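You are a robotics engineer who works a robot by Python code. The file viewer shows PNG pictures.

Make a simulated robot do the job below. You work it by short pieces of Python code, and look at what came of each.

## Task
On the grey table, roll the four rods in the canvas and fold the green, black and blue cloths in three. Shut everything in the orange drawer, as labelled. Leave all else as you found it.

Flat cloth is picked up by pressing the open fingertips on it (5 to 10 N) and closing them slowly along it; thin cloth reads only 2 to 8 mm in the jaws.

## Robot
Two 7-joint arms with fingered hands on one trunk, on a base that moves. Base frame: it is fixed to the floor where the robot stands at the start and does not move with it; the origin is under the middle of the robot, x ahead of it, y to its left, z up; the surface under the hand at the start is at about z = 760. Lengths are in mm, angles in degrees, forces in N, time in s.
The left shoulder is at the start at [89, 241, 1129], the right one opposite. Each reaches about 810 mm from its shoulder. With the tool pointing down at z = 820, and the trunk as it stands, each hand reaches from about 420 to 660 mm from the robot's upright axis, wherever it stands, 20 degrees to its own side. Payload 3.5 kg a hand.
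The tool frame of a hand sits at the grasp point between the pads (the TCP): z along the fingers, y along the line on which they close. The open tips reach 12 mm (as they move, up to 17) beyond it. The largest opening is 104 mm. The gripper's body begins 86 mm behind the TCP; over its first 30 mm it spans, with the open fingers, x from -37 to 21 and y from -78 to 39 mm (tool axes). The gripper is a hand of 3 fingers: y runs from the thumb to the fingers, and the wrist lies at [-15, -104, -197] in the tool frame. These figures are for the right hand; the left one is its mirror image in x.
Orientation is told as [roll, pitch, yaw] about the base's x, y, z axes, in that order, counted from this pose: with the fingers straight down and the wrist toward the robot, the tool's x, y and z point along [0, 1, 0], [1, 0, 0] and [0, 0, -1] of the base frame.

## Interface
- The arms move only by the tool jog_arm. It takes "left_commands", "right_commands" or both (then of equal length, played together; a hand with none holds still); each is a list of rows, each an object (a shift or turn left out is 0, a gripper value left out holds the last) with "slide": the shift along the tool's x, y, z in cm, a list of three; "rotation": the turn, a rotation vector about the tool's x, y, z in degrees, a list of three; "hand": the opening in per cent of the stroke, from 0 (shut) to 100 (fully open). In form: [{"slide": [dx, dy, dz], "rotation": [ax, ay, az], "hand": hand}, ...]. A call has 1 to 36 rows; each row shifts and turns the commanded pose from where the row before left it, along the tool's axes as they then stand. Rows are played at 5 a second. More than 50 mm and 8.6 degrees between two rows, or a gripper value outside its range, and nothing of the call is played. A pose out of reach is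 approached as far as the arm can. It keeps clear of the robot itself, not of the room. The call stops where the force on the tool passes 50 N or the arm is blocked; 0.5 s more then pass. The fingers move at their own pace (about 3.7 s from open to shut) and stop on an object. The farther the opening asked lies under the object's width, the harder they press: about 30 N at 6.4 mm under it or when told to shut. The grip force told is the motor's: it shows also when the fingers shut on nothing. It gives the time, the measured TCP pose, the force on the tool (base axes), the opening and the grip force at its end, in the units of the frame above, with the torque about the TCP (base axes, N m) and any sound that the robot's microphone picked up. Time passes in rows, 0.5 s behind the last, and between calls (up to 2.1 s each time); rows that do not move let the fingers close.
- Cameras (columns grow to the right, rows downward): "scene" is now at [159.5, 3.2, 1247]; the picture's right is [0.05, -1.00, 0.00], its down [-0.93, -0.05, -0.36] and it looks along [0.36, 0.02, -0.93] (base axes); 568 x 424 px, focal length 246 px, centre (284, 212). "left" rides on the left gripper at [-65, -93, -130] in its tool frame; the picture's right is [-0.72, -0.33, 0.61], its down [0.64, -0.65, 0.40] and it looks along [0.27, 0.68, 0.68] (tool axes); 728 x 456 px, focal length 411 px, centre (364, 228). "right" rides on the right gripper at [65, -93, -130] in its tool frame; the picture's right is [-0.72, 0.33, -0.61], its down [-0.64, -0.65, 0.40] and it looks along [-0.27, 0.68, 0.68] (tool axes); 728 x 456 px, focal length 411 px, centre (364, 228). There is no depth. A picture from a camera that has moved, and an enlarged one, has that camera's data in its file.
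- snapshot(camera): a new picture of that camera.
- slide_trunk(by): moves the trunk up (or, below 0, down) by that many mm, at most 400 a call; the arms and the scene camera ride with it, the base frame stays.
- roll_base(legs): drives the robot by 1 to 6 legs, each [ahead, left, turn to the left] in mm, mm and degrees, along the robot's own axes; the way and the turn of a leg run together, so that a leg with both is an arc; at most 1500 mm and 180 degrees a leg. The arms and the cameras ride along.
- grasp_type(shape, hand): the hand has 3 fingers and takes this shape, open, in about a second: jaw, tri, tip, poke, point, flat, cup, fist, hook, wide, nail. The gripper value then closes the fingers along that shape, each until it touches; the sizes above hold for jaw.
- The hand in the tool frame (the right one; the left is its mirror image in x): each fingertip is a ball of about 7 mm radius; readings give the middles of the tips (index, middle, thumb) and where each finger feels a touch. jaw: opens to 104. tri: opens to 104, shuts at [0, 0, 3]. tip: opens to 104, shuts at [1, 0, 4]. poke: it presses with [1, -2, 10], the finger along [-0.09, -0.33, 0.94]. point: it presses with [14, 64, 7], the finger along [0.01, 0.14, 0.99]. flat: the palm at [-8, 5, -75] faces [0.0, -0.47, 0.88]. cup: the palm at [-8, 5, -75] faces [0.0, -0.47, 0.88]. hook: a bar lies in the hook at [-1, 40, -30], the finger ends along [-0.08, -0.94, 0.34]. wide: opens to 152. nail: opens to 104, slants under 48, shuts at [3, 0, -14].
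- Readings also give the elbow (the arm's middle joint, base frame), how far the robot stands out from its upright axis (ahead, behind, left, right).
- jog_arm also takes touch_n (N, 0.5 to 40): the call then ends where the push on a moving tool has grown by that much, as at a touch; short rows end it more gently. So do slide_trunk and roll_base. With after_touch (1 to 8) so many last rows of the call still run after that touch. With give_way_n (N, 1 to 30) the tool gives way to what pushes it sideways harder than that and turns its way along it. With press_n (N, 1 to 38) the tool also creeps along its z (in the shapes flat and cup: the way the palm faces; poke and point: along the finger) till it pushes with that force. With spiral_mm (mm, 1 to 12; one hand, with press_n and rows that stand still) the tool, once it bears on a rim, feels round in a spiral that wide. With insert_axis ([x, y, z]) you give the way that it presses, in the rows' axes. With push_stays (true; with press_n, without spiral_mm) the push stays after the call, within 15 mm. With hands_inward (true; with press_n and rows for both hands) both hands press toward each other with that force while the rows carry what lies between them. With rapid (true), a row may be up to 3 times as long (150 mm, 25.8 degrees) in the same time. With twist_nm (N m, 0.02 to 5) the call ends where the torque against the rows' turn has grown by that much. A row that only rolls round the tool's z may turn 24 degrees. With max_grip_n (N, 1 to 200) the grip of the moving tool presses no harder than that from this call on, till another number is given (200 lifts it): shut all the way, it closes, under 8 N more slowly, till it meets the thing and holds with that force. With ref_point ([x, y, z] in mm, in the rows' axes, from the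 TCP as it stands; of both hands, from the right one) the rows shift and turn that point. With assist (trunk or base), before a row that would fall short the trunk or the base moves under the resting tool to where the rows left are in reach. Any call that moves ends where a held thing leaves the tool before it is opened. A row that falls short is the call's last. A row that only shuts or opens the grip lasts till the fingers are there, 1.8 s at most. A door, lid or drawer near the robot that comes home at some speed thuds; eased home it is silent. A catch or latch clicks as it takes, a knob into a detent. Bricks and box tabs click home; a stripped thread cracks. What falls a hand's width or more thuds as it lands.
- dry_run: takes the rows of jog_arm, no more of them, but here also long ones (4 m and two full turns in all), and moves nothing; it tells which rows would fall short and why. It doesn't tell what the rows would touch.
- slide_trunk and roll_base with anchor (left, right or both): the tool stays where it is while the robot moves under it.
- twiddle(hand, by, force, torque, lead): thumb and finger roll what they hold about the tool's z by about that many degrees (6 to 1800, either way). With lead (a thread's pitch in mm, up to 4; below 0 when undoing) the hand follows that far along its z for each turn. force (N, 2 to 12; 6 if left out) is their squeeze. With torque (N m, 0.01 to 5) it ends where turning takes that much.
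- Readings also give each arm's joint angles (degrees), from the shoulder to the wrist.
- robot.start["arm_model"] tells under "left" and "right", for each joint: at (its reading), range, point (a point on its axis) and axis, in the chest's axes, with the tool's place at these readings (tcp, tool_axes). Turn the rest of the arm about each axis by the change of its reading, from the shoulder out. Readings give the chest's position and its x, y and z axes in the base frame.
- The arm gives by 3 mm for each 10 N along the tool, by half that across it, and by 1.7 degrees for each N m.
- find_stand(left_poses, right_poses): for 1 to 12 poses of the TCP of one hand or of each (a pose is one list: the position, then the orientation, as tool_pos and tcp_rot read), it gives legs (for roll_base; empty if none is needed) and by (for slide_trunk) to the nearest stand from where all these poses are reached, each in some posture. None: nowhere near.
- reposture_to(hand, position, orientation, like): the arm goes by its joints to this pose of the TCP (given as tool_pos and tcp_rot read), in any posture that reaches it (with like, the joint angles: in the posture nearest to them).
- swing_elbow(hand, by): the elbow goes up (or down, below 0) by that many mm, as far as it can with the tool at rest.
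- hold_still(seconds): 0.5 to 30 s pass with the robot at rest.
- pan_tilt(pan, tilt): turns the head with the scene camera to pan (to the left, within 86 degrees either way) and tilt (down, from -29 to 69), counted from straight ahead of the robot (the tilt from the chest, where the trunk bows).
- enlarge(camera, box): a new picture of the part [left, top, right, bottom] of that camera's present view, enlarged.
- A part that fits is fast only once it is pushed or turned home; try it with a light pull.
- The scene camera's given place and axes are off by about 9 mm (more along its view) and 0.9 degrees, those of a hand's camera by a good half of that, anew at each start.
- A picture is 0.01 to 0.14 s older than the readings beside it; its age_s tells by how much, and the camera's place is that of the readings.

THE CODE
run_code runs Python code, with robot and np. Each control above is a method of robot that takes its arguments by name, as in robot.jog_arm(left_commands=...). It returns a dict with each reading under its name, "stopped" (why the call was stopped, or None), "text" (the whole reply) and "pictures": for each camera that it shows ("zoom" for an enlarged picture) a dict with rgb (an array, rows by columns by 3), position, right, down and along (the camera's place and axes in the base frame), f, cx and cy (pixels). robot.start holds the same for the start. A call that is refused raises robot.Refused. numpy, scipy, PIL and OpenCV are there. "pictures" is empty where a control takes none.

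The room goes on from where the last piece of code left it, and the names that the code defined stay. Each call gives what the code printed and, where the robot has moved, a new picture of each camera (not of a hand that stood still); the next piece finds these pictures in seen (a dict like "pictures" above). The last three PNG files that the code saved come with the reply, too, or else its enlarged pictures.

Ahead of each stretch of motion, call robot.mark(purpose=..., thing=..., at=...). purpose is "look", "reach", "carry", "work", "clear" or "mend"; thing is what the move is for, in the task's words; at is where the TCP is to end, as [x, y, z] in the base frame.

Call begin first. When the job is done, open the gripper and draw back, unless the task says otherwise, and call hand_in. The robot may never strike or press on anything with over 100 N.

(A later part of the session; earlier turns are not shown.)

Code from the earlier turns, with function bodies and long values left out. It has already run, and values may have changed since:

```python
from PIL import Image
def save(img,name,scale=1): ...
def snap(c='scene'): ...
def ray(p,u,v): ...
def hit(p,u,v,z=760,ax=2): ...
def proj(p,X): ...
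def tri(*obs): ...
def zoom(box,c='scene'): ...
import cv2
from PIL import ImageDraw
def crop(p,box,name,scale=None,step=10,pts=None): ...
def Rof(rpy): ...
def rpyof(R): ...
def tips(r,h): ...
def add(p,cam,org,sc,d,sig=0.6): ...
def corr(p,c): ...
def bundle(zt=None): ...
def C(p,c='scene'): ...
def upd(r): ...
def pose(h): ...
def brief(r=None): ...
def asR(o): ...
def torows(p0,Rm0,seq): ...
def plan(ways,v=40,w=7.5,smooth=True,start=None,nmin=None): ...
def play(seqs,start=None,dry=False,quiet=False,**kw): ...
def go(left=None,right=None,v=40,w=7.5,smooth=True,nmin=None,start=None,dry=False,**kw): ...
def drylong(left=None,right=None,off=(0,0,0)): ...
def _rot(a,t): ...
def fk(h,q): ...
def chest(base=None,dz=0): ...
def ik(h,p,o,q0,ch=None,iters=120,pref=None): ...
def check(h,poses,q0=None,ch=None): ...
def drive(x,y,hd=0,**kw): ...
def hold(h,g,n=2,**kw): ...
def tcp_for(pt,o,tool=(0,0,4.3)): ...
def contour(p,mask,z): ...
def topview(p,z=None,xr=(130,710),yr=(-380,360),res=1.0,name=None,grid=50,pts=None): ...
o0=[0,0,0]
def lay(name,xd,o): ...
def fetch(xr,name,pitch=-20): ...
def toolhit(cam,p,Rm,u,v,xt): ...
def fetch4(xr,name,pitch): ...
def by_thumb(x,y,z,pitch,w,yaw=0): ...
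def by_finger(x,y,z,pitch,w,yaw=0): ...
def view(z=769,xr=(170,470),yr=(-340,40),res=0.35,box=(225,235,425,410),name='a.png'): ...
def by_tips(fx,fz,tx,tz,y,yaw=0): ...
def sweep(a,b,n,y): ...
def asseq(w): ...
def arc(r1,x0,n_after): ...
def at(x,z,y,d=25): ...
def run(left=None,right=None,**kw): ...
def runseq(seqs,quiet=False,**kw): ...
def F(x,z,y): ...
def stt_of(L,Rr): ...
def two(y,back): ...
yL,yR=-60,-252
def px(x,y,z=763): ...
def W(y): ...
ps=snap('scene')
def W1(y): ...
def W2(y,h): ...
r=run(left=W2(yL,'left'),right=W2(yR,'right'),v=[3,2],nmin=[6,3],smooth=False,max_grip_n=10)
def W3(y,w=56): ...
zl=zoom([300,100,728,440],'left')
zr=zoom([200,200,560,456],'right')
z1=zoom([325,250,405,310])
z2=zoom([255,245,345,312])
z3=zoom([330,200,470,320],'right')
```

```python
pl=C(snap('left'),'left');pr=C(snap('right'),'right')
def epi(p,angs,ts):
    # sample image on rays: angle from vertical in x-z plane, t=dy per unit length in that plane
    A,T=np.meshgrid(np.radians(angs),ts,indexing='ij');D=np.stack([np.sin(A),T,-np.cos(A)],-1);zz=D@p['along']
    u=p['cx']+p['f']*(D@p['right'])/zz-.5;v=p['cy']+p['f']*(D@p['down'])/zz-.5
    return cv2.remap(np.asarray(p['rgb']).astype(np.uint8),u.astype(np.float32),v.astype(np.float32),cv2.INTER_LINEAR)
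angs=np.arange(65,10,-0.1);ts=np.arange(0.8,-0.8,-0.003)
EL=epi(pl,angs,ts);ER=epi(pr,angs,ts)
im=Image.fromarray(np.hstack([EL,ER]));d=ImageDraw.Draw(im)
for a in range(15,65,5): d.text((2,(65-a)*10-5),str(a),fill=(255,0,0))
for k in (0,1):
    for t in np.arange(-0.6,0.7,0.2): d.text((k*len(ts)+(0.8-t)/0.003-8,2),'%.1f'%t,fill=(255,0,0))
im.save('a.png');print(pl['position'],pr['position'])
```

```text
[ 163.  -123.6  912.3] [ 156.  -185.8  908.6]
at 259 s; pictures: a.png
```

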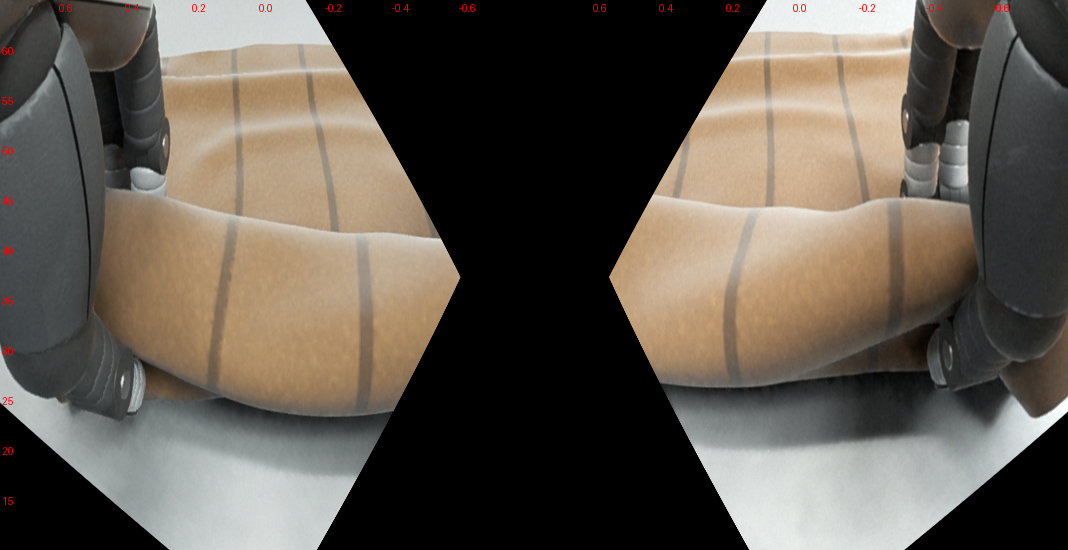

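```python
def stripe(E,a0,a1,t0,t1):
    out=[]
    g=cv2.GaussianBlur(E[...,0].astype(np.float32),(0,0),2)
    for i,a in enumerate(angs):
        if a0<=a<=a1 and i%5==0:
            m=(ts<=t1)&(ts>=t0);row=g[i][m];bg=np.linspace(row[:4].mean(),row[-4:].mean(),len(row));wt=np.clip(bg-row-0.4*(bg-row).max(),0,None)
            out.append((a,(ts[m]*wt).sum()/wt.sum()))
    return np.array(out)[::-1]
sl=stripe(EL,24.2,41.5,-0.36,-0.22);sr=stripe(ER,27,44,0.08,0.28)
for a,t in sl[::2]:
    dvec=np.array([np.sin(np.radians(a)),t,-np.cos(np.radians(a))]);best=None
    for s in np.arange(90,200,0.25):
        X=pl['position']+s*dvec;e=X-pr['position'];ar=np.degrees(np.arctan2(e[0],-e[2]));tr=e[1]/np.hypot(e[0],e[2])
        err=abs(tr-np.interp(ar,sr[:,0],sr[:,1]))
        if best is None or err<best[0]: best=(err,X,ar)
    print(round(a,1),np.round(best[1],1),round(best[2],1))
```

```text
24.5 [ 215.8 -159.8  796.3] 28.0
25.5 [ 216.9 -159.7  799.2] 29.1
26.5 [ 218.  -159.7  802. ] 30.2
27.5 [ 219.5 -159.7  803.6] 31.2
28.5 [ 220.9 -159.7  805.5] 32.2
29.5 [ 222.8 -159.6  806.5] 33.2
30.5 [ 224.6 -159.7  807.6] 34.2
31.5 [ 226.6 -160.   808.5] 35.2
32.5 [ 228.9 -160.1  808.7] 36.1
33.5 [ 231.5 -160.6  808.7] 37.1
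34.5 [ 234.3 -161.1  808.4] 38.0
35.5 [ 237.6 -161.5  807.7] 38.9
36.5 [ 241.2 -162.2  806.6] 39.9
37.5 [ 244.4 -162.7  806.2] 40.8
38.5 [ 248.2 -163.2  805.1] 41.7
39.5 [ 252.  -163.9  804.2] 42.6
40.5 [ 256.3 -164.6  803. ] 43.5
at 259 s; pictures: none, as the robot has not moved
```

```python
Z=C(z1);print(Z['position'])
for nm,(u,v) in dict(ridge=(520/2,434/2),rodfar=(480/2,403/2),near=(450/2,637/2),low=(330/2,673/2)).items():
    print(nm,[np.round(hit(Z,u,v,z),1) for z in (765,785,800,815)])
for h in('left','right'):
    print(h,[np.round(proj(Z,t)*2) for t in tips(r,h)])
for a in (45.1,31.2,28):
    print(a,[round(pr['position'][0]+np.tan(np.radians(a))*(pr['position'][2]-z),1) for z in (765,785,800,815)])
z4=zoom([352,268,382,291]);Image.fromarray(z4['rgb']).resize((1136,848),Image.BICUBIC).save('a.png')
```

```text
[ -19.3  -79.3 1280.8]
ridge [array([ 274.6, -249.2,  765. ]), array([ 263.2, -242.6,  785. ]), array([ 254.7, -237.7,  800. ]), array([ 246.1, -232.7,  815. ])]
rodfar [array([ 280.2, -243.8,  765. ]), array([ 268.6, -237.4,  785. ]), array([ 259.9, -232.6,  800. ]), array([ 251.2, -227.9,  815. ])]
near [array([ 239.2, -231. ,  765. ]), array([ 229.2, -225.2,  785. ]), array([ 221.7, -220.7,  800. ]), array([ 214.2, -216.3,  815. ])]
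low [array([ 233.1, -211.3,  765. ]), array([ 223.3, -206.2,  785. ]), array([ 216. , -202.3,  800. ]), array([ 208.6, -198.5,  815. ])]
left [array([-600.,  440.]), array([-702.,  436.]), array([-643.,  649.])]
right [array([524., 447.]), array([628., 454.]), array([617., 673.])]
45.1 [np.float64(300.1), np.float64(280.0), np.float64(265.0), np.float64(249.9)]
31.2 [np.float64(243.0), np.float64(230.9), np.float64(221.8), np.float64(212.7)]
28 [np.float64(232.3), np.float64(221.7), np.float64(213.7), np.float64(205.8)]
at 261 s; pictures: a.png
```

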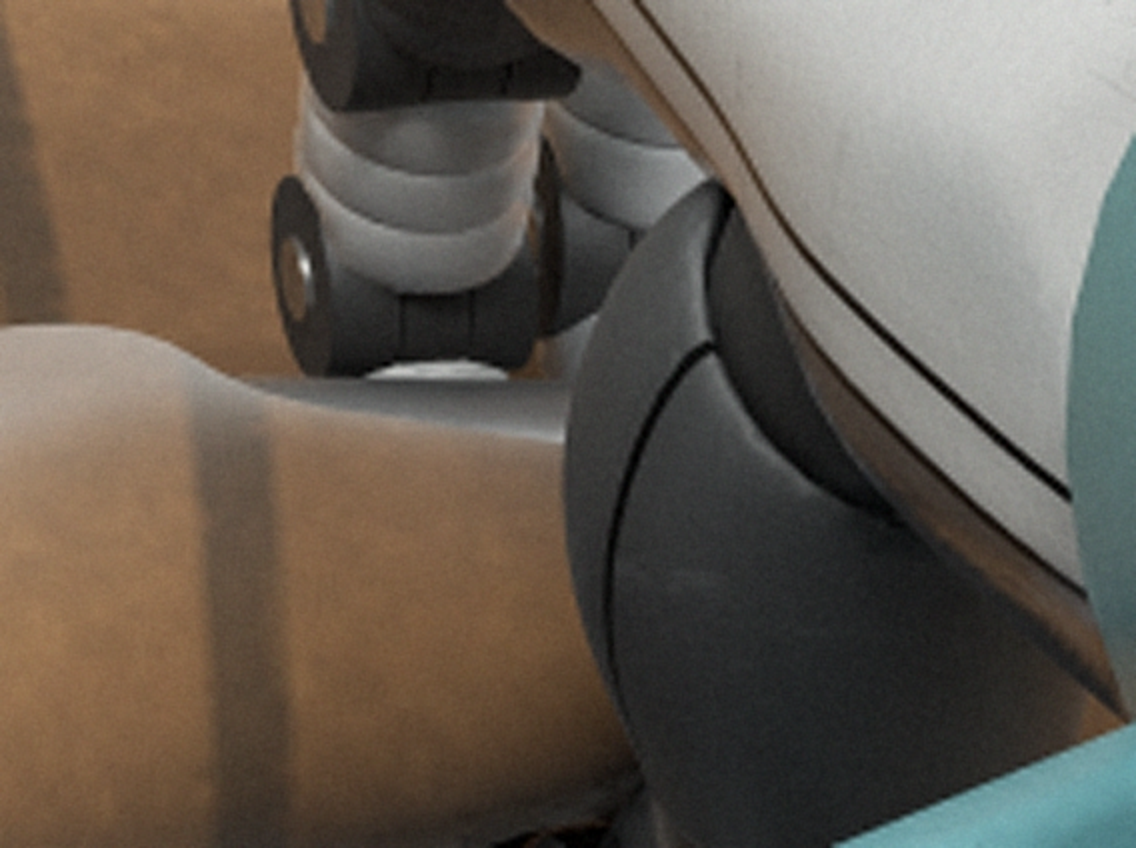

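```python
r=upd(robot.hold_still(seconds=0.5));brief(r)
for h in('left','right'): print(h,np.round(tips(r,h),1))
z1=zoom([262,235,402,340]);Image.fromarray(z1['rgb']).resize((1136,848),Image.BICUBIC).save('a.png')
pl=C(snap('left'),'left');pr=C(snap('right'),'right')
angs=np.arange(65,10,-0.1);ts=np.arange(0.9,-0.9,-0.0025)
Image.fromarray(np.hstack([epi(pl,angs,ts)[:,:600],epi(pr,angs,ts)[:,120:]])).save('b.png')
```

```text
t 263.5 stopped None base [-221.0, -90.9, 0.7] trunk [-229.0, 525.0]
  left [248.9, -60.6, 781.4] [0.1, -0.1, -0.2] F [1.0, 0.5, 4.6] w 17.3 g 1.0 q [57.9, 18.7, -74.7, 111.3, 14.5, -95.2, 75.8] el [84.0, 224.0, 935.0]
  right [248.4, -251.5, 780.1] [0.1, -0.3, -0.2] F [0.5, -0.6, 5.2] w 19.8 g 0.0 q [34.9, 36.6, -46.4, 124.7, 13.1, -88.4, 55.6] el [-8.0, -491.0, 906.0]
   > left_mean force: [0.84, 0.22, 4.49]
   > left_touch: [[-6.9, 9.6, 7.8], [12.9, 11.6, 10.1], -]
   > right_mean force: [0.01, -0.09, 4.81]
   > right_touch: [[5.8, 13.4, 4.9], [-11.2, 12.7, 8.3], [-0.4, -12.1, 6.7]]
left [[261.7 -66.5 777.8]
 [264.3 -49.1 777.2]
 [228.2 -59.7 778.4]]
right [[ 265.6 -245.7  776.3]
 [ 265.3 -262.5  775.4]
 [ 231.  -251.7  776.9]]
at 264 s; pictures: scene, right, left, a.png, b.png
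```

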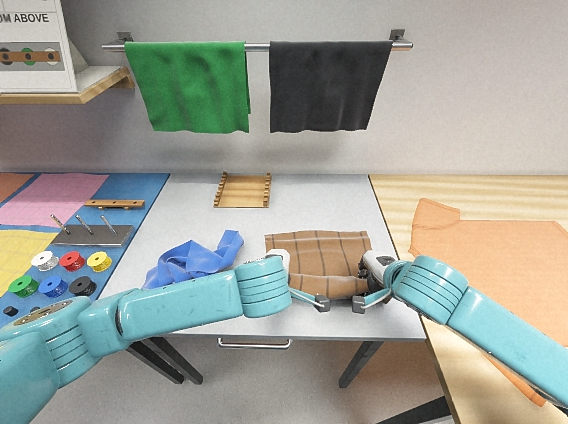

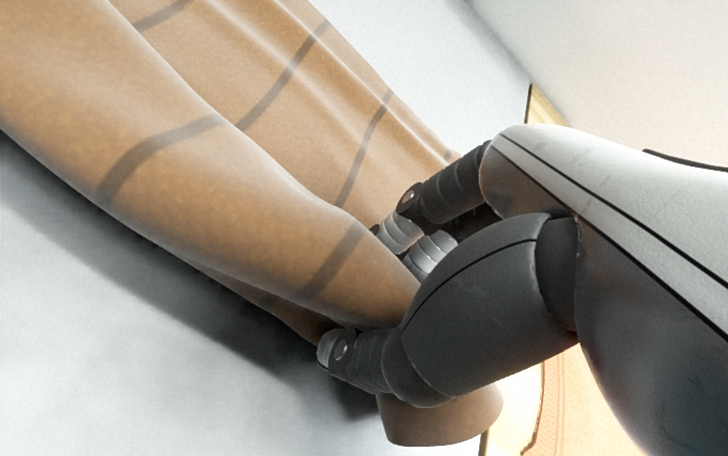

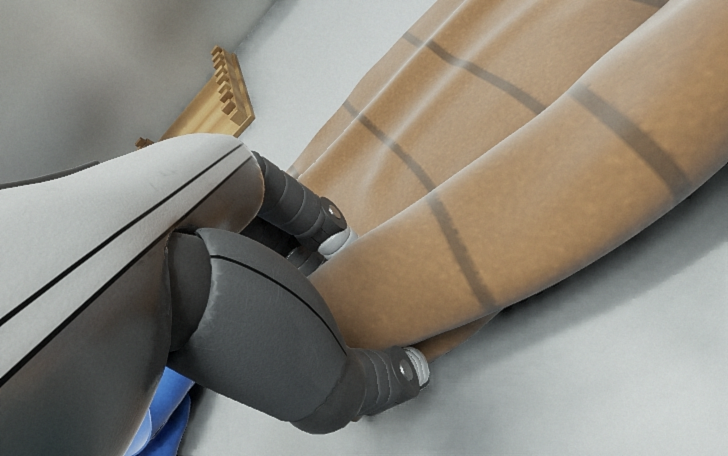

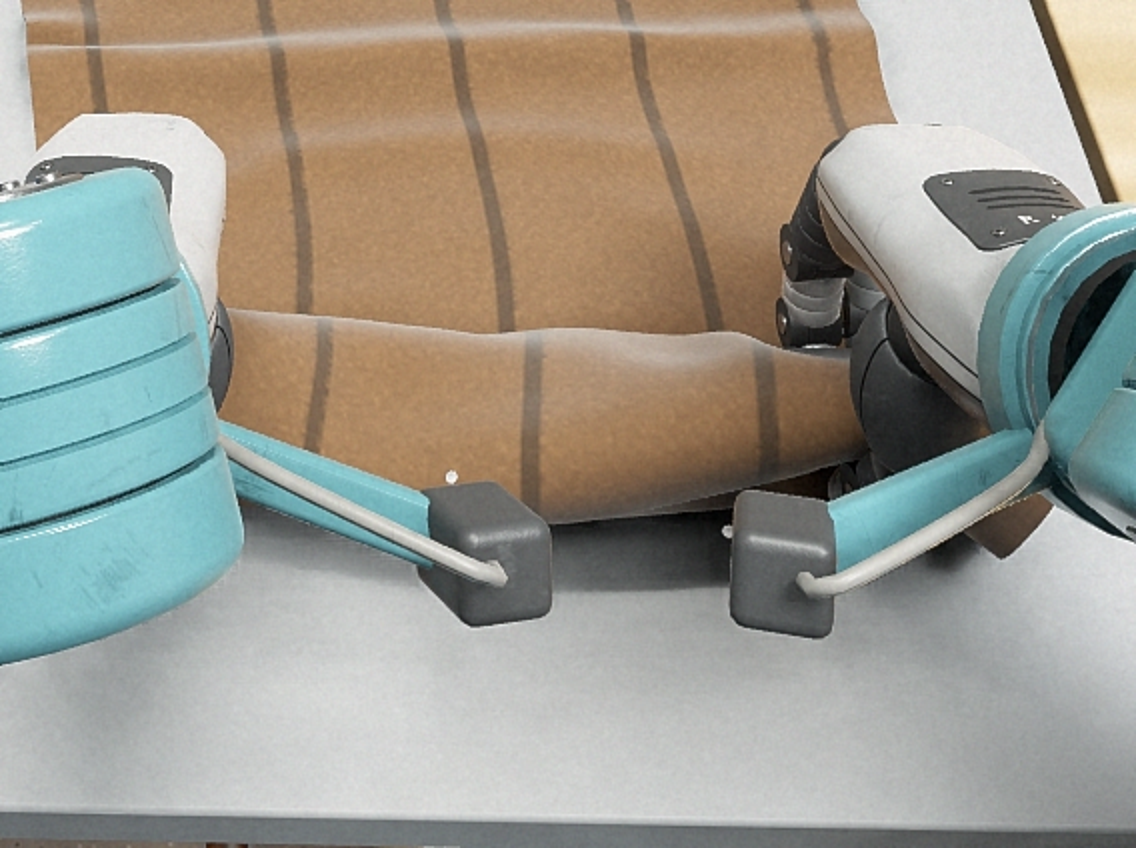

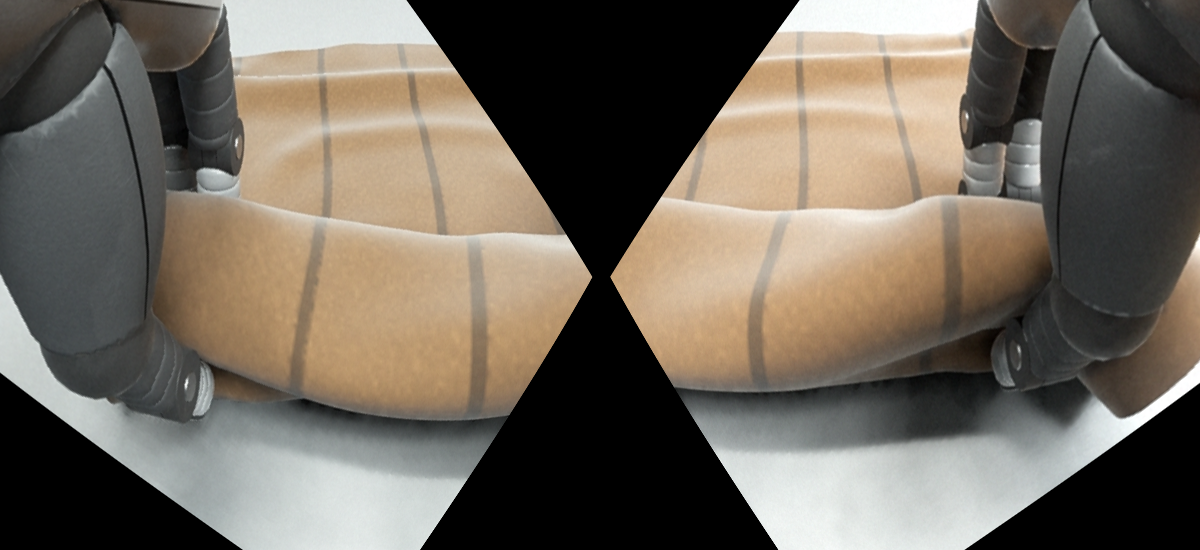

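```python
robot.mark(purpose='mend',thing='four rods in the canvas',at=[241,-156,825])
def W4(y): return sweep((265.5,775.5,230,776),(283,770.8,214,773),9,y)+sweep((283,770.8,214,773),(286,771,198,773),4,y)+[by_tips(289,822,197,822,y)]
st=stt_of(([248.6,-60.3,779.2],o0),([248.3,-251.8,778.2],o0))
r=go(left=W4(yL),right=W4(yR),v=[5]*13+[12],nmin=[1]*13+[4],smooth=False,start=st)
zs=view(z=772,xr=(170,460),box=(245,215,405,335))
```

```text
t 269.5 stopped None base [-221.0, -90.9, 0.7] trunk [-228.0, 526.0]
  left [242.7, -59.4, 824.9] [0.0, -0.3, -0.3] F [-0.2, 0.5, -0.5] w 79.0 g 0.1 q [60.2, 18.0, -70.9, 116.8, 17.6, -102.5, 74.4] el [93.0, 222.0, 945.0]
  right [243.2, -252.4, 824.7] [0.0, -0.4, -0.3] F [0.1, 0.1, -0.3] w 79.2 g 0.1 q [38.4, 36.2, -43.4, 130.4, 17.5, -97.0, 54.8] el [6.0, -490.0, 914.0]
   > left joints allow a turn about the tool's z of: [240.0, -20.0]
   > right joints allow a turn about the tool's z of: [20.0, -240.0]
at 270 s; pictures: scene, right, left, a.png
```

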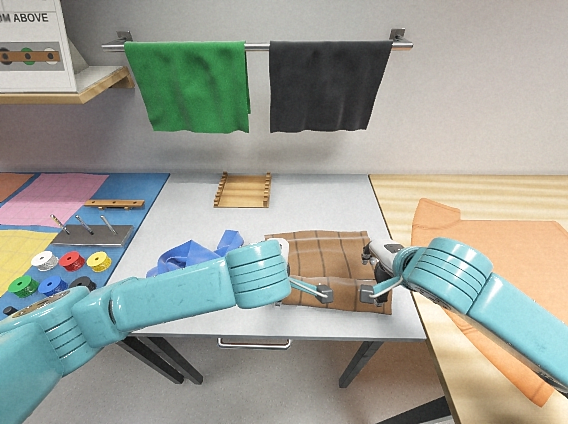

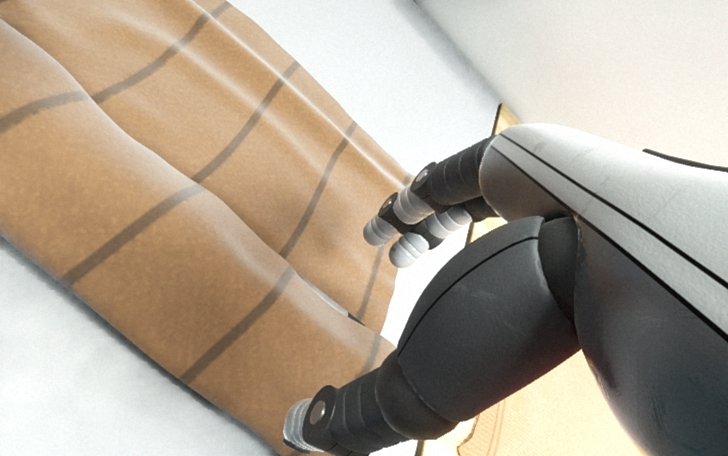

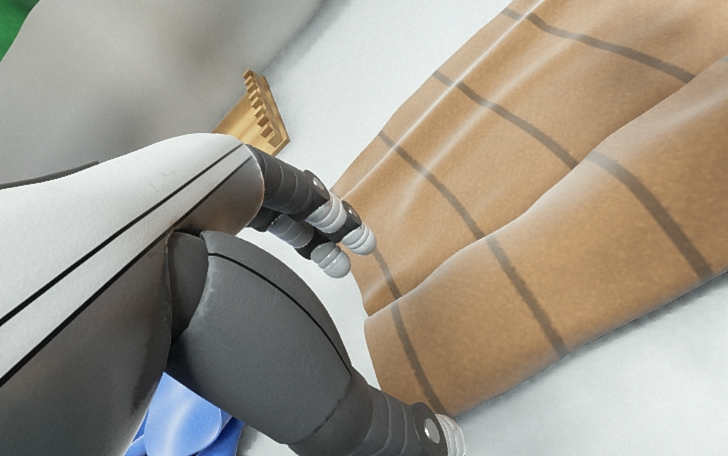

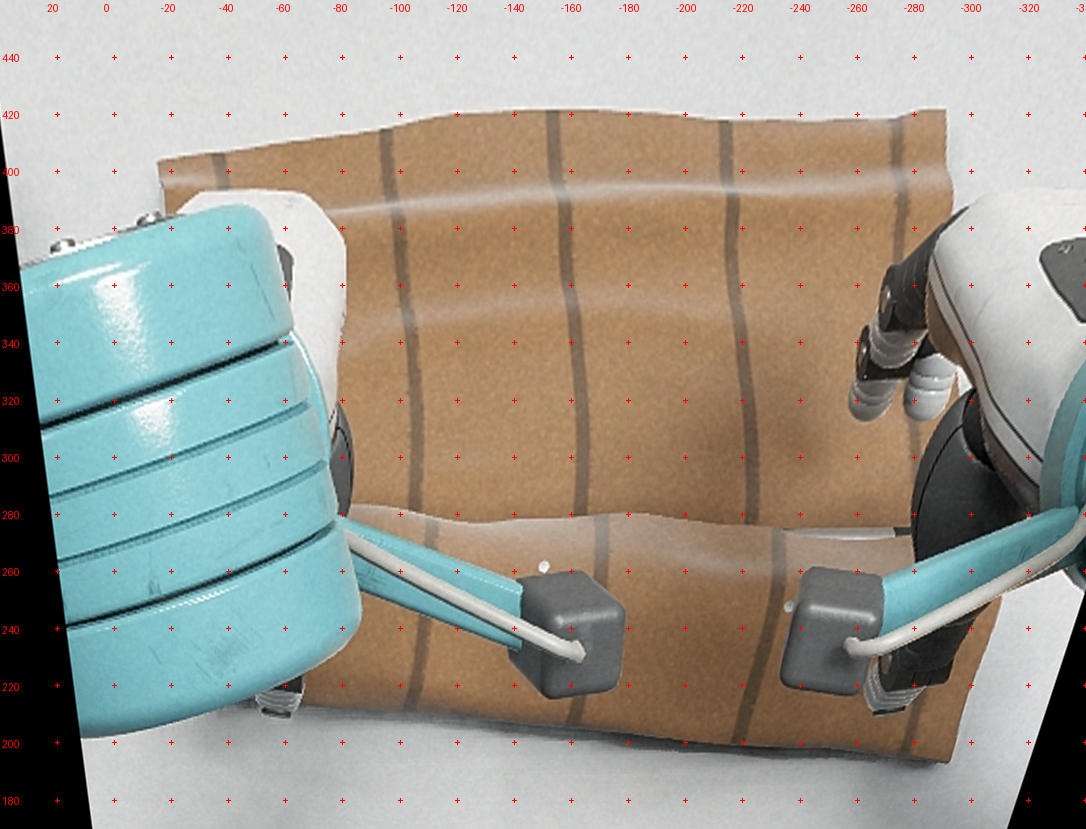

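```python
pl=C(snap('left'),'left');pr=C(snap('right'),'right')
angs=np.arange(60,0,-0.1);ts=np.arange(0.9,-0.9,-0.0025)
EL=epi(pl,angs,ts);ER=epi(pr,angs,ts)
im=Image.fromarray(np.hstack([EL,ER]));d=ImageDraw.Draw(im)
for a in range(5,60,5): d.text((2,(60-a)*10-5),str(a),fill=(255,0,0))
for k in (0,1):
    for t in np.arange(-0.8,0.9,0.2): d.text((k*len(ts)+(0.9-t)/0.0025-8,2),'%.1f'%t,fill=(255,0,0))
im.save('a.png');print(pl['position'],pr['position'])
z3=zoom([240,220,420,360],'right');Image.fromarray(z3['rgb']).save('c.png')
z1=zoom([345,262,405,320]);Image.fromarray(z1['rgb']).resize((1136,848),Image.BICUBIC).save('b.png')
```

```text
[ 156.7 -122.1  955.5] [ 151.1 -186.5  952.9]
at 270 s; pictures: a.png, c.png, b.png
```

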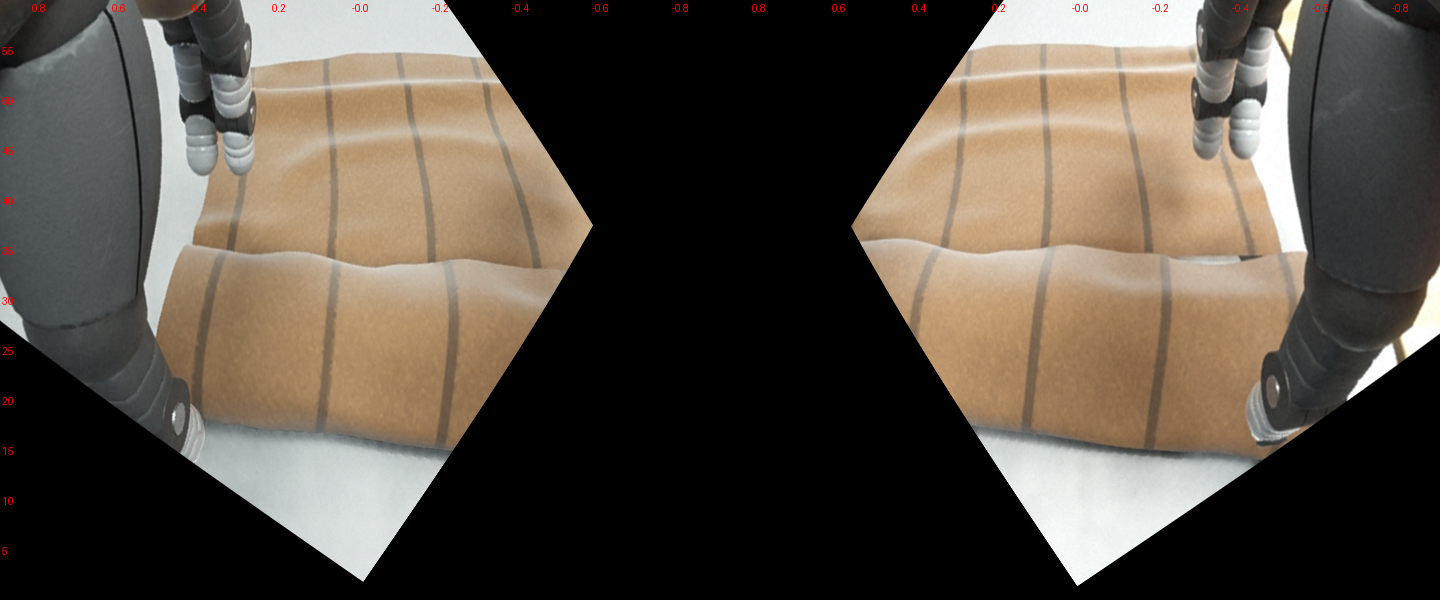

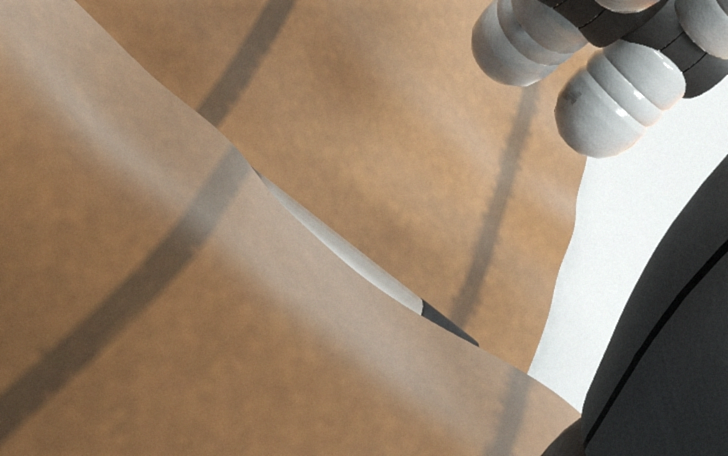

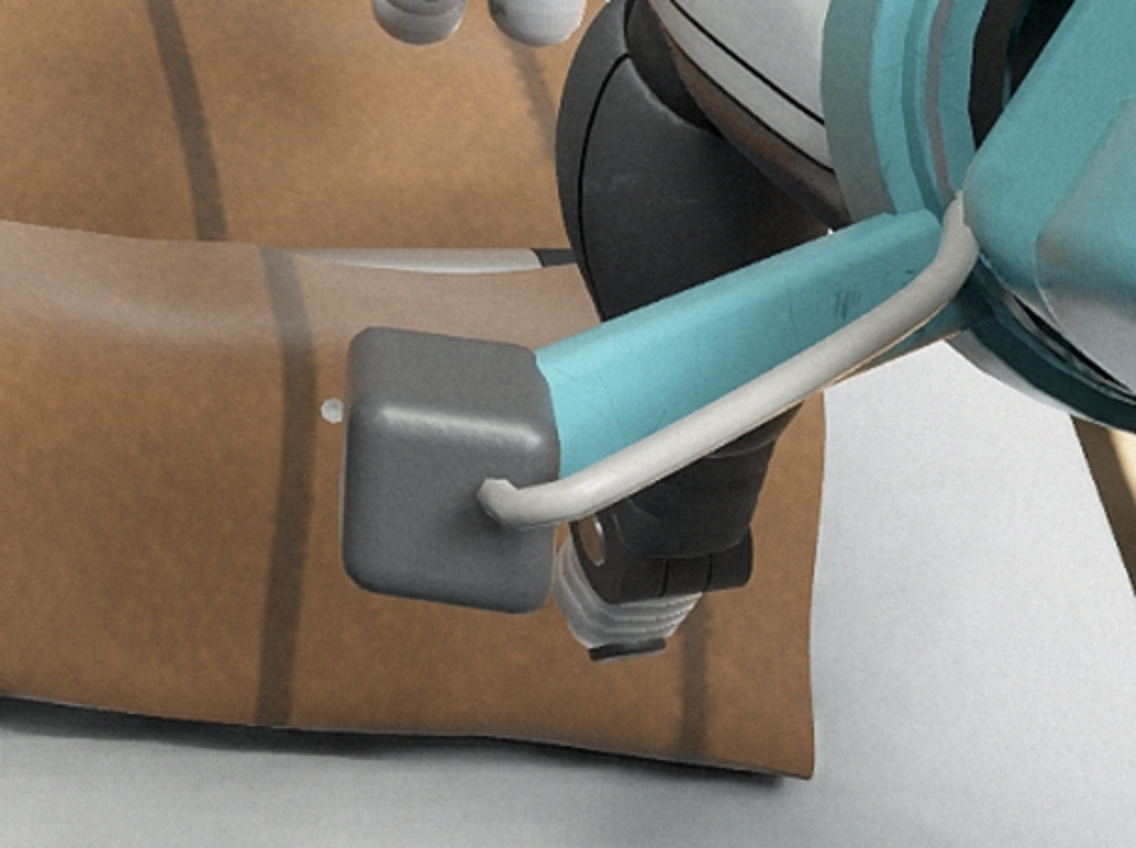

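```python
def stripe2(E,p0,p1,hw=0.05):
    out=[];g=cv2.GaussianBlur(E[...,0].astype(np.float32),(0,0),1.5)
    for i,a in enumerate(angs):
        if p0[0]<=a<=p1[0] and i%5==0:
            tc=np.interp(a,[p0[0],p1[0]],[p0[1],p1[1]]);m=abs(ts-tc)<=hw;row=g[i][m];bg=np.linspace(row[:3].mean(),row[-3:].mean(),len(row));wt=np.clip(bg-row-0.4*(bg-row).max(),0,None)
            out.append((a,(ts[m]*wt).sum()/wt.sum()))
    return np.array(out)[::-1]
def prof(sl,sr,step=2):
    for a,t in sl[::step]:
        dvec=np.array([np.sin(np.radians(a)),t,-np.cos(np.radians(a))]);best=None
        for s in np.arange(90,330,0.25):
            X=pl['position']+s*dvec;e=X-pr['position'];ar=np.degrees(np.arctan2(e[0],-e[2]));tr=e[1]/np.hypot(e[0],e[2])
            err=abs(tr-np.interp(ar,sr[:,0],sr[:,1]))
            if best is None or err<best[0]: best=(err,X,ar)
        print(np.round(best[1],1),end=' ')
    print()
prof(stripe2(EL,(16,-0.205),(34,-0.235)),stripe2(ER,(17.5,0.135),(35.2,0.09)))
prof(stripe2(EL,(35,-0.18),(54,-0.1)),stripe2(ER,(36,0.085),(55,0.09)),4)
prof(stripe2(EL,(35,0.07),(53,0.08)),stripe2(ER,(36,0.33),(54,0.28)),4)
```

```text
[ 210.5 -161.5  773.8] [ 214.  -161.8  773.6] [ 217.  -162.4  775.1] [ 220.  -162.9  776.6] [ 223.  -163.3  778. ] [ 225.8 -163.8  779.9] [ 229.  -164.2  780.9] [ 231.8 -164.9  782.6] [ 235.  -165.3  783.5] [ 238.1 -165.9  784.7] [ 241.4 -166.2  785.5] [ 245.1 -166.7  785.6] [ 248.6 -167.3  786.1] [ 252.9 -167.6  785.3] [ 257.8 -168.1  783.8] [ 263.4 -168.7  781.3] [ 270.3 -169.5  777.1] [ 278.5 -170.4  771.4] 
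[ 298.5 -165.5  756.6] [ 309. -166.  757.] [ 320.1 -165.8  757.2] [ 331.9 -165.2  757.4] [ 345.1 -164.1  756.9] [ 356.9 -162.7  758.7] [ 373.2 -160.5  757. ] [ 384.8 -158.9  760.7] [ 394.8 -157.8  766.1] [ 421.7 -154.7  759.3] 
[ 298.6 -104.3  756.4] [ 309.9 -104.7  755.8] [ 320.9 -105.   756.2] [ 332.8 -104.7  756.5] [ 344.6 -103.6  757.5] [ 356.6 -102.6  759.1] [ 373.2 -100.1  757. ] [382.7 -98.7 762.4] [ 357.4 -100.9  795.8]
at 270 s; pictures: none, as the robot has not moved
```

```python
a=topview(C(ps),z=761,xr=(170,460),yr=(-340,40),res=0.5,grid=20)
b=topview(C(zs),z=761,xr=(170,460),yr=(-340,40),res=0.5,grid=20)
Image.fromarray(np.hstack([np.array(a),np.array(b)])).save('a.png')
a=topview(pl,z=761,xr=(170,460),yr=(-340,40),res=0.5,grid=20)
b=topview(pr,z=761,xr=(170,460),yr=(-340,40),res=0.5,grid=20)
Image.fromarray(np.hstack([np.array(a),np.array(b)])).save('b.png')
```

```text
at 270 s; pictures: a.png, b.png
```

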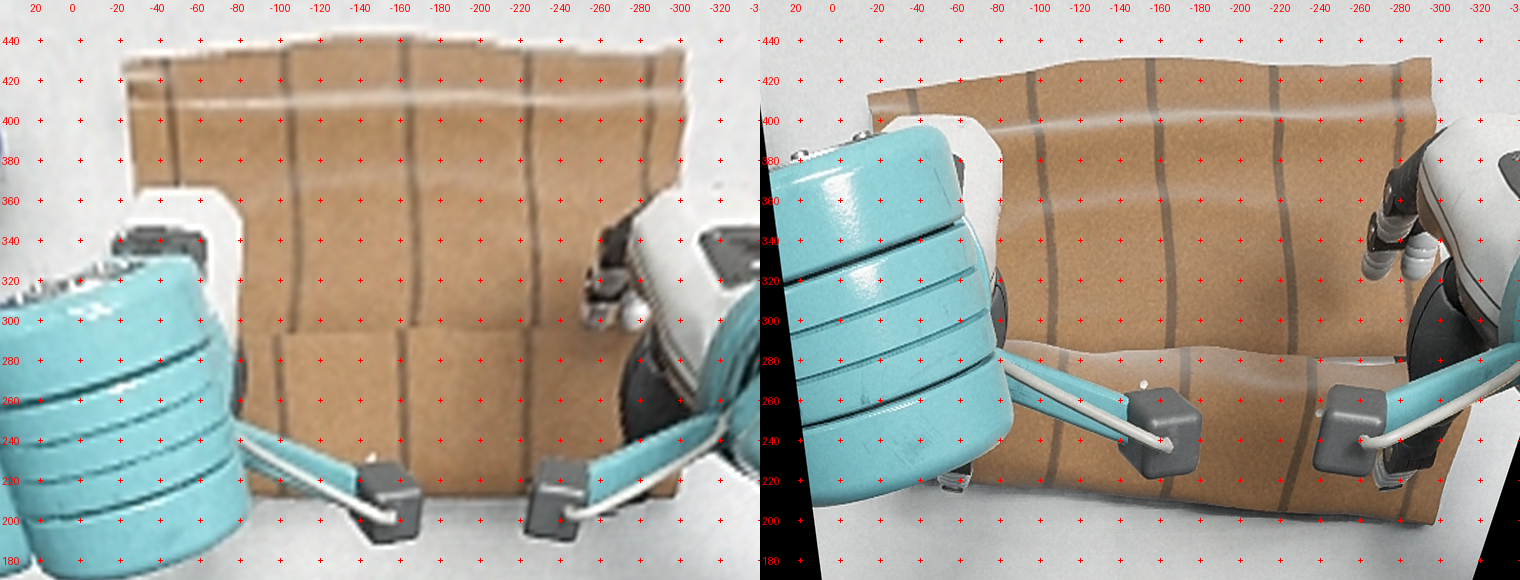

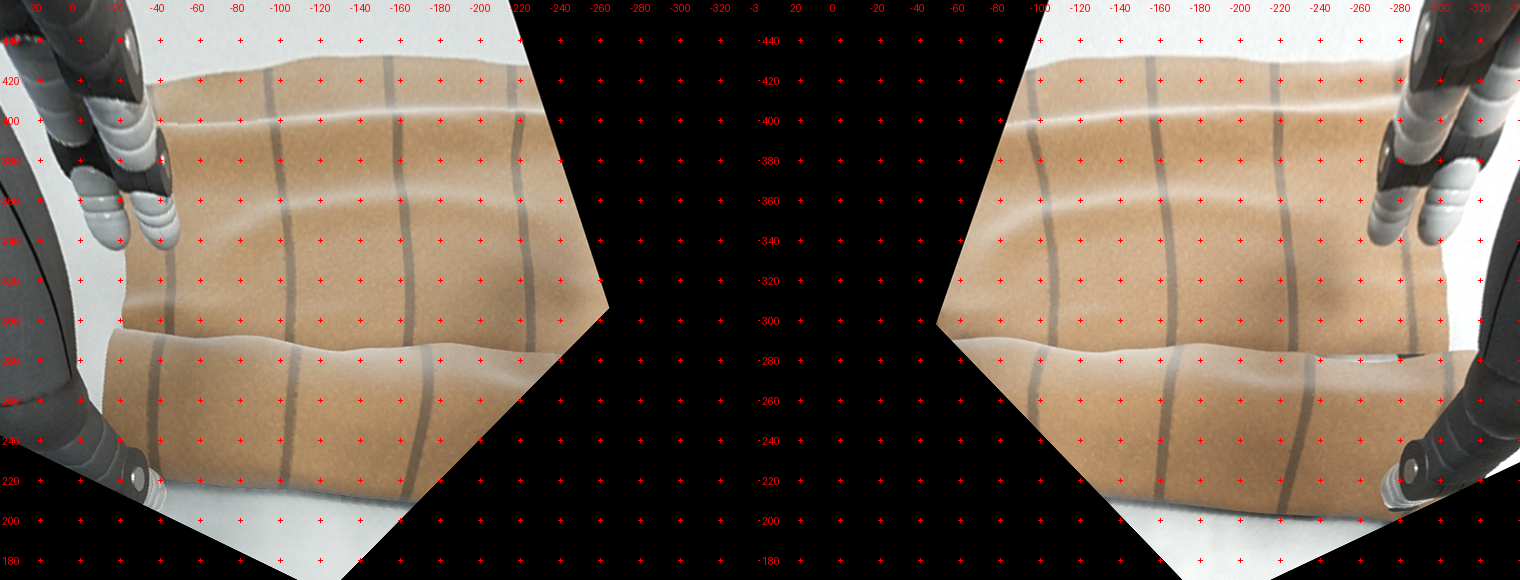

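```python
robot.mark(purpose='work',thing='canvas with the four rods',at=[246,-156,785])
def W5(y): return [by_finger(x,y,z,0,79) for x,z in [(267,796),(265,783),(275,783.3),(286,782.6),(293,781.3)]]
r=go(left=W5(yL),right=W5(yR),v=[14,6,5,5,5],smooth=False)
for h in('left','right'): print(h,np.round(tips(r,h),1))
def pair(name='b.png',a0=62,a1=5):
    global pl,pr,angs,ts,EL,ER
    pl=C(snap('left'),'left');pr=C(snap('right'),'right')
    angs=np.arange(a0,a1,-0.1);ts=np.arange(0.9,-0.9,-0.0025)
    EL=epi(pl,angs,ts);ER=epi(pr,angs,ts)
    im=Image.fromarray(np.hstack([EL,ER]));d=ImageDraw.Draw(im)
    for a in range(int(a1)//5*5+5,int(a0),5): d.text((2,(a0-a)*10-5),str(a),fill=(255,0,0))
    for k in (0,1):
        for t in np.arange(-0.8,0.9,0.2): d.text((k*len(ts)+(0.9-t)/0.0025-8,2),'%.1f'%t,fill=(255,0,0))
    im.save(name);print(pl['position'],pr['position'])
zs=view(z=772,xr=(170,460),box=(245,215,405,335));pair()
```

```text
t 272.2 stopped None base [-221.0, -90.9, 0.7] trunk [-228.0, 526.0]
  left [247.0, -60.3, 784.8] [0.0, -0.2, 0.2] F [-0.5, 0.0, 0.2] w 80.9 g 0.0 q [57.4, 18.5, -73.9, 112.2, 13.9, -96.4, 75.7] el [82.0, 224.0, 933.0]
  right [246.1, -251.2, 784.9] [0.0, 0.2, 0.3] F [0.0, 0.4, -0.3] w 82.1 g 0.1 q [35.5, 36.8, -46.3, 125.6, 14.4, -89.6, 55.2] el [-6.0, -492.0, 908.0]
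   > left joints allow a turn about the tool's z of: [230.0, -30.0]
   > right joints allow a turn about the tool's z of: [60.0, -240.0]
left [[293.2 -66.1 781.4]
 [292.7 -49.1 780.9]
 [199.  -61.  781.4]]
right [[ 293.2 -245.1  780.8]
 [ 292.9 -262.2  780.4]
 [ 198.4 -252.7  782.9]]
[ 161.2 -123.6  915.3] [ 154.5 -186.2  914.2]
at 272 s; pictures: scene, right, left, a.png, b.png
```

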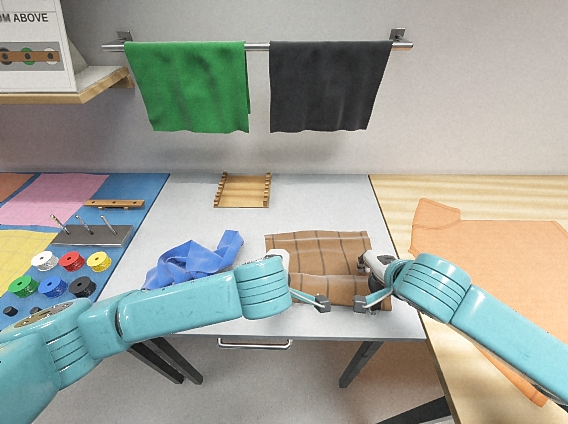

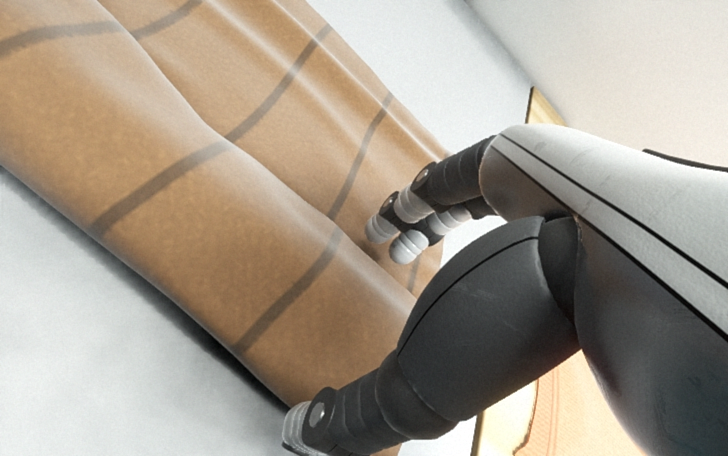

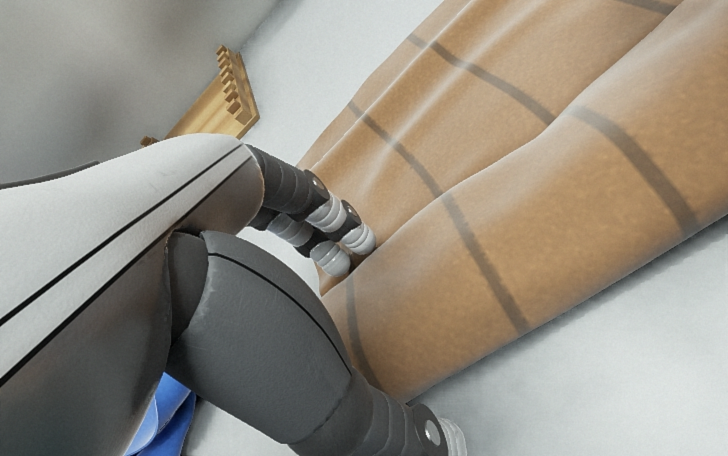

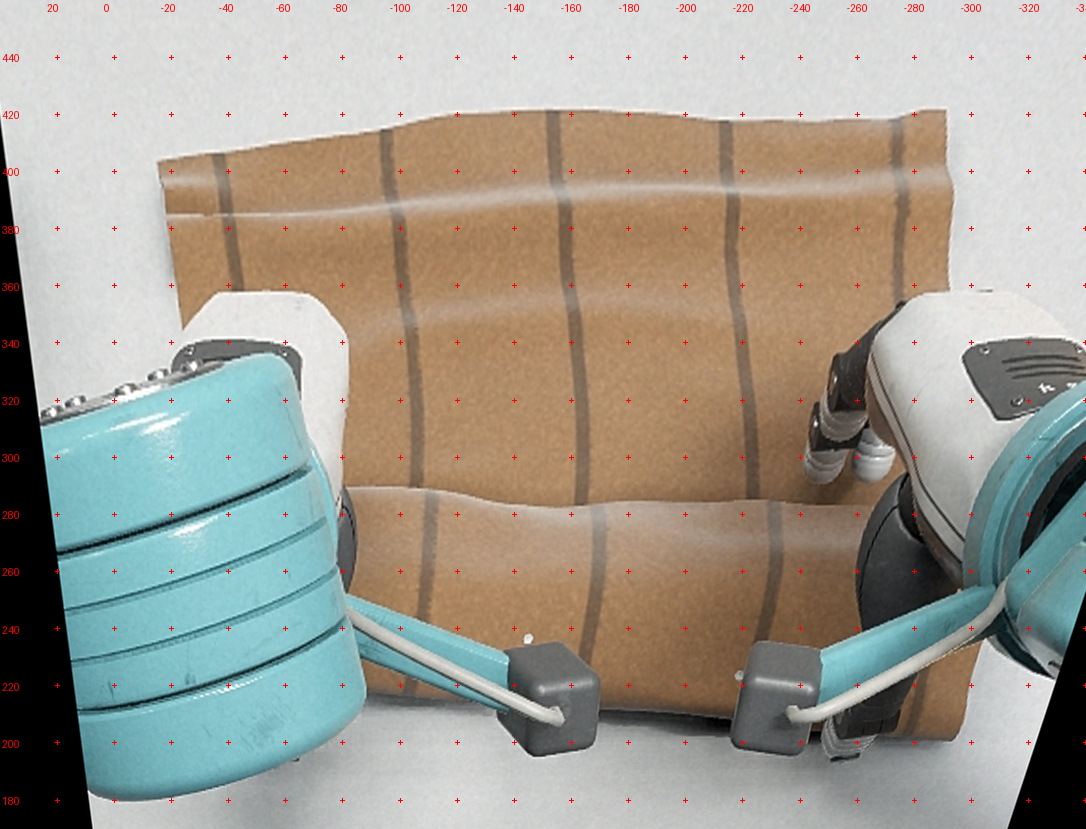

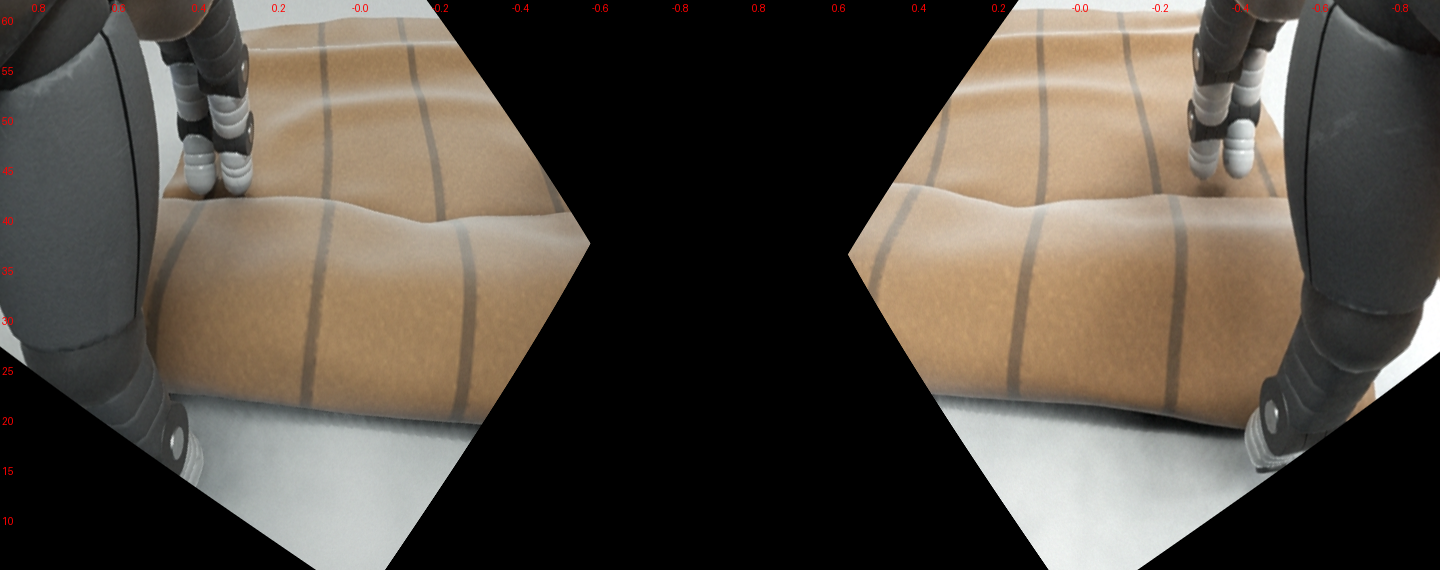

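```python
prof(stripe2(EL,(20.5,-0.25),(39.5,-0.27)),stripe2(ER,(23,0.165),(41.3,0.115)))
prof(stripe2(EL,(41,-0.2),(58,-0.11)),stripe2(ER,(42.5,0.095),(59,0.1)),4)
```

```text
[ 215.4 -160.6  774.3] [ 217.1 -161.   777.1] [ 219.1 -161.5  779.1] [ 221.2 -161.7  780.5] [ 223.7 -162.3  781.4] [ 226.1 -162.7  782.3] [ 228.7 -162.9  783. ] [ 231.  -163.4  784.2] [ 233.5 -163.8  785. ] [ 235.7 -164.1  786.2] [ 238.6 -164.5  786.5] [ 241.3 -165.1  787.2] [ 244.3 -165.3  787.4] [ 247.5 -165.9  787.4] [ 251.3 -166.2  786.7] [ 255.7 -166.7  785.2] [ 260.7 -167.2  783.3] [ 266.1 -167.8  781.1] [ 272.5 -168.5  777.9] 
[ 299.7 -165.4  758.8] [ 310.1 -165.7  758.4] [ 320.1 -165.4  759.2] [ 332.3 -164.8  758.5] [ 344.7 -163.7  758.6] [ 355.9 -162.5  760.4] [ 372.9 -160.1  758.7] [ 383.6 -158.8  762.5] [ 392.8 -157.7  767.8]
at 272 s; pictures: none, as the robot has not moved
```

```python
robot.mark(purpose='work',thing='canvas with the four rods',at=[270,-156,787])
D=35
def W6(y): return [(np.array([245,y,808.]),o0,D-15),at(226-D/2,803,y,D),at(226-D/2,783,y,D),at(287-D/2,783.3,y,D)]
r=run(left=W6(yL),right=W6(yR),v=[10,10,6,6],nmin=[3,6,4,1],smooth=False)
for h in('left','right'): print(h,np.round(tips(r,h),1))
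zs=view(z=772,xr=(170,460),box=(245,215,405,335));pair()
```

```text
t 277.4 stopped None base [-221.0, -90.9, 0.7] trunk [-228.0, 526.0]
  left [270.2, -60.4, 787.0] [-0.1, -0.9, 0.2] F [-0.7, 0.1, 0.0] w 20.1 g 0.0 q [59.4, 18.1, -73.4, 108.2, 15.2, -93.4, 74.4] el [90.0, 222.0, 941.0]
  right [271.0, -252.2, 787.4] [0.1, -1.0, -0.3] F [-0.4, -0.1, 0.7] w 21.1 g 0.0 q [37.9, 35.5, -45.9, 121.3, 14.7, -87.5, 54.1] el [5.0, -486.0, 910.0]
   > left joints allow a turn about the tool's z of: [220.0, -110.0]
   > right joints allow a turn about the tool's z of: [40.0, -230.0]
left [[288.3 -66.3 783.1]
 [287.5 -49.6 783.8]
 [252.3 -60.  785. ]]
right [[ 288.  -246.6  783.9]
 [ 288.1 -263.   783.7]
 [ 252.7 -251.8  784.2]]
[ 182.7 -123.7  916.7] [ 177.1 -186.4  914.6]
at 278 s; pictures: scene, right, left, a.png, b.png
```

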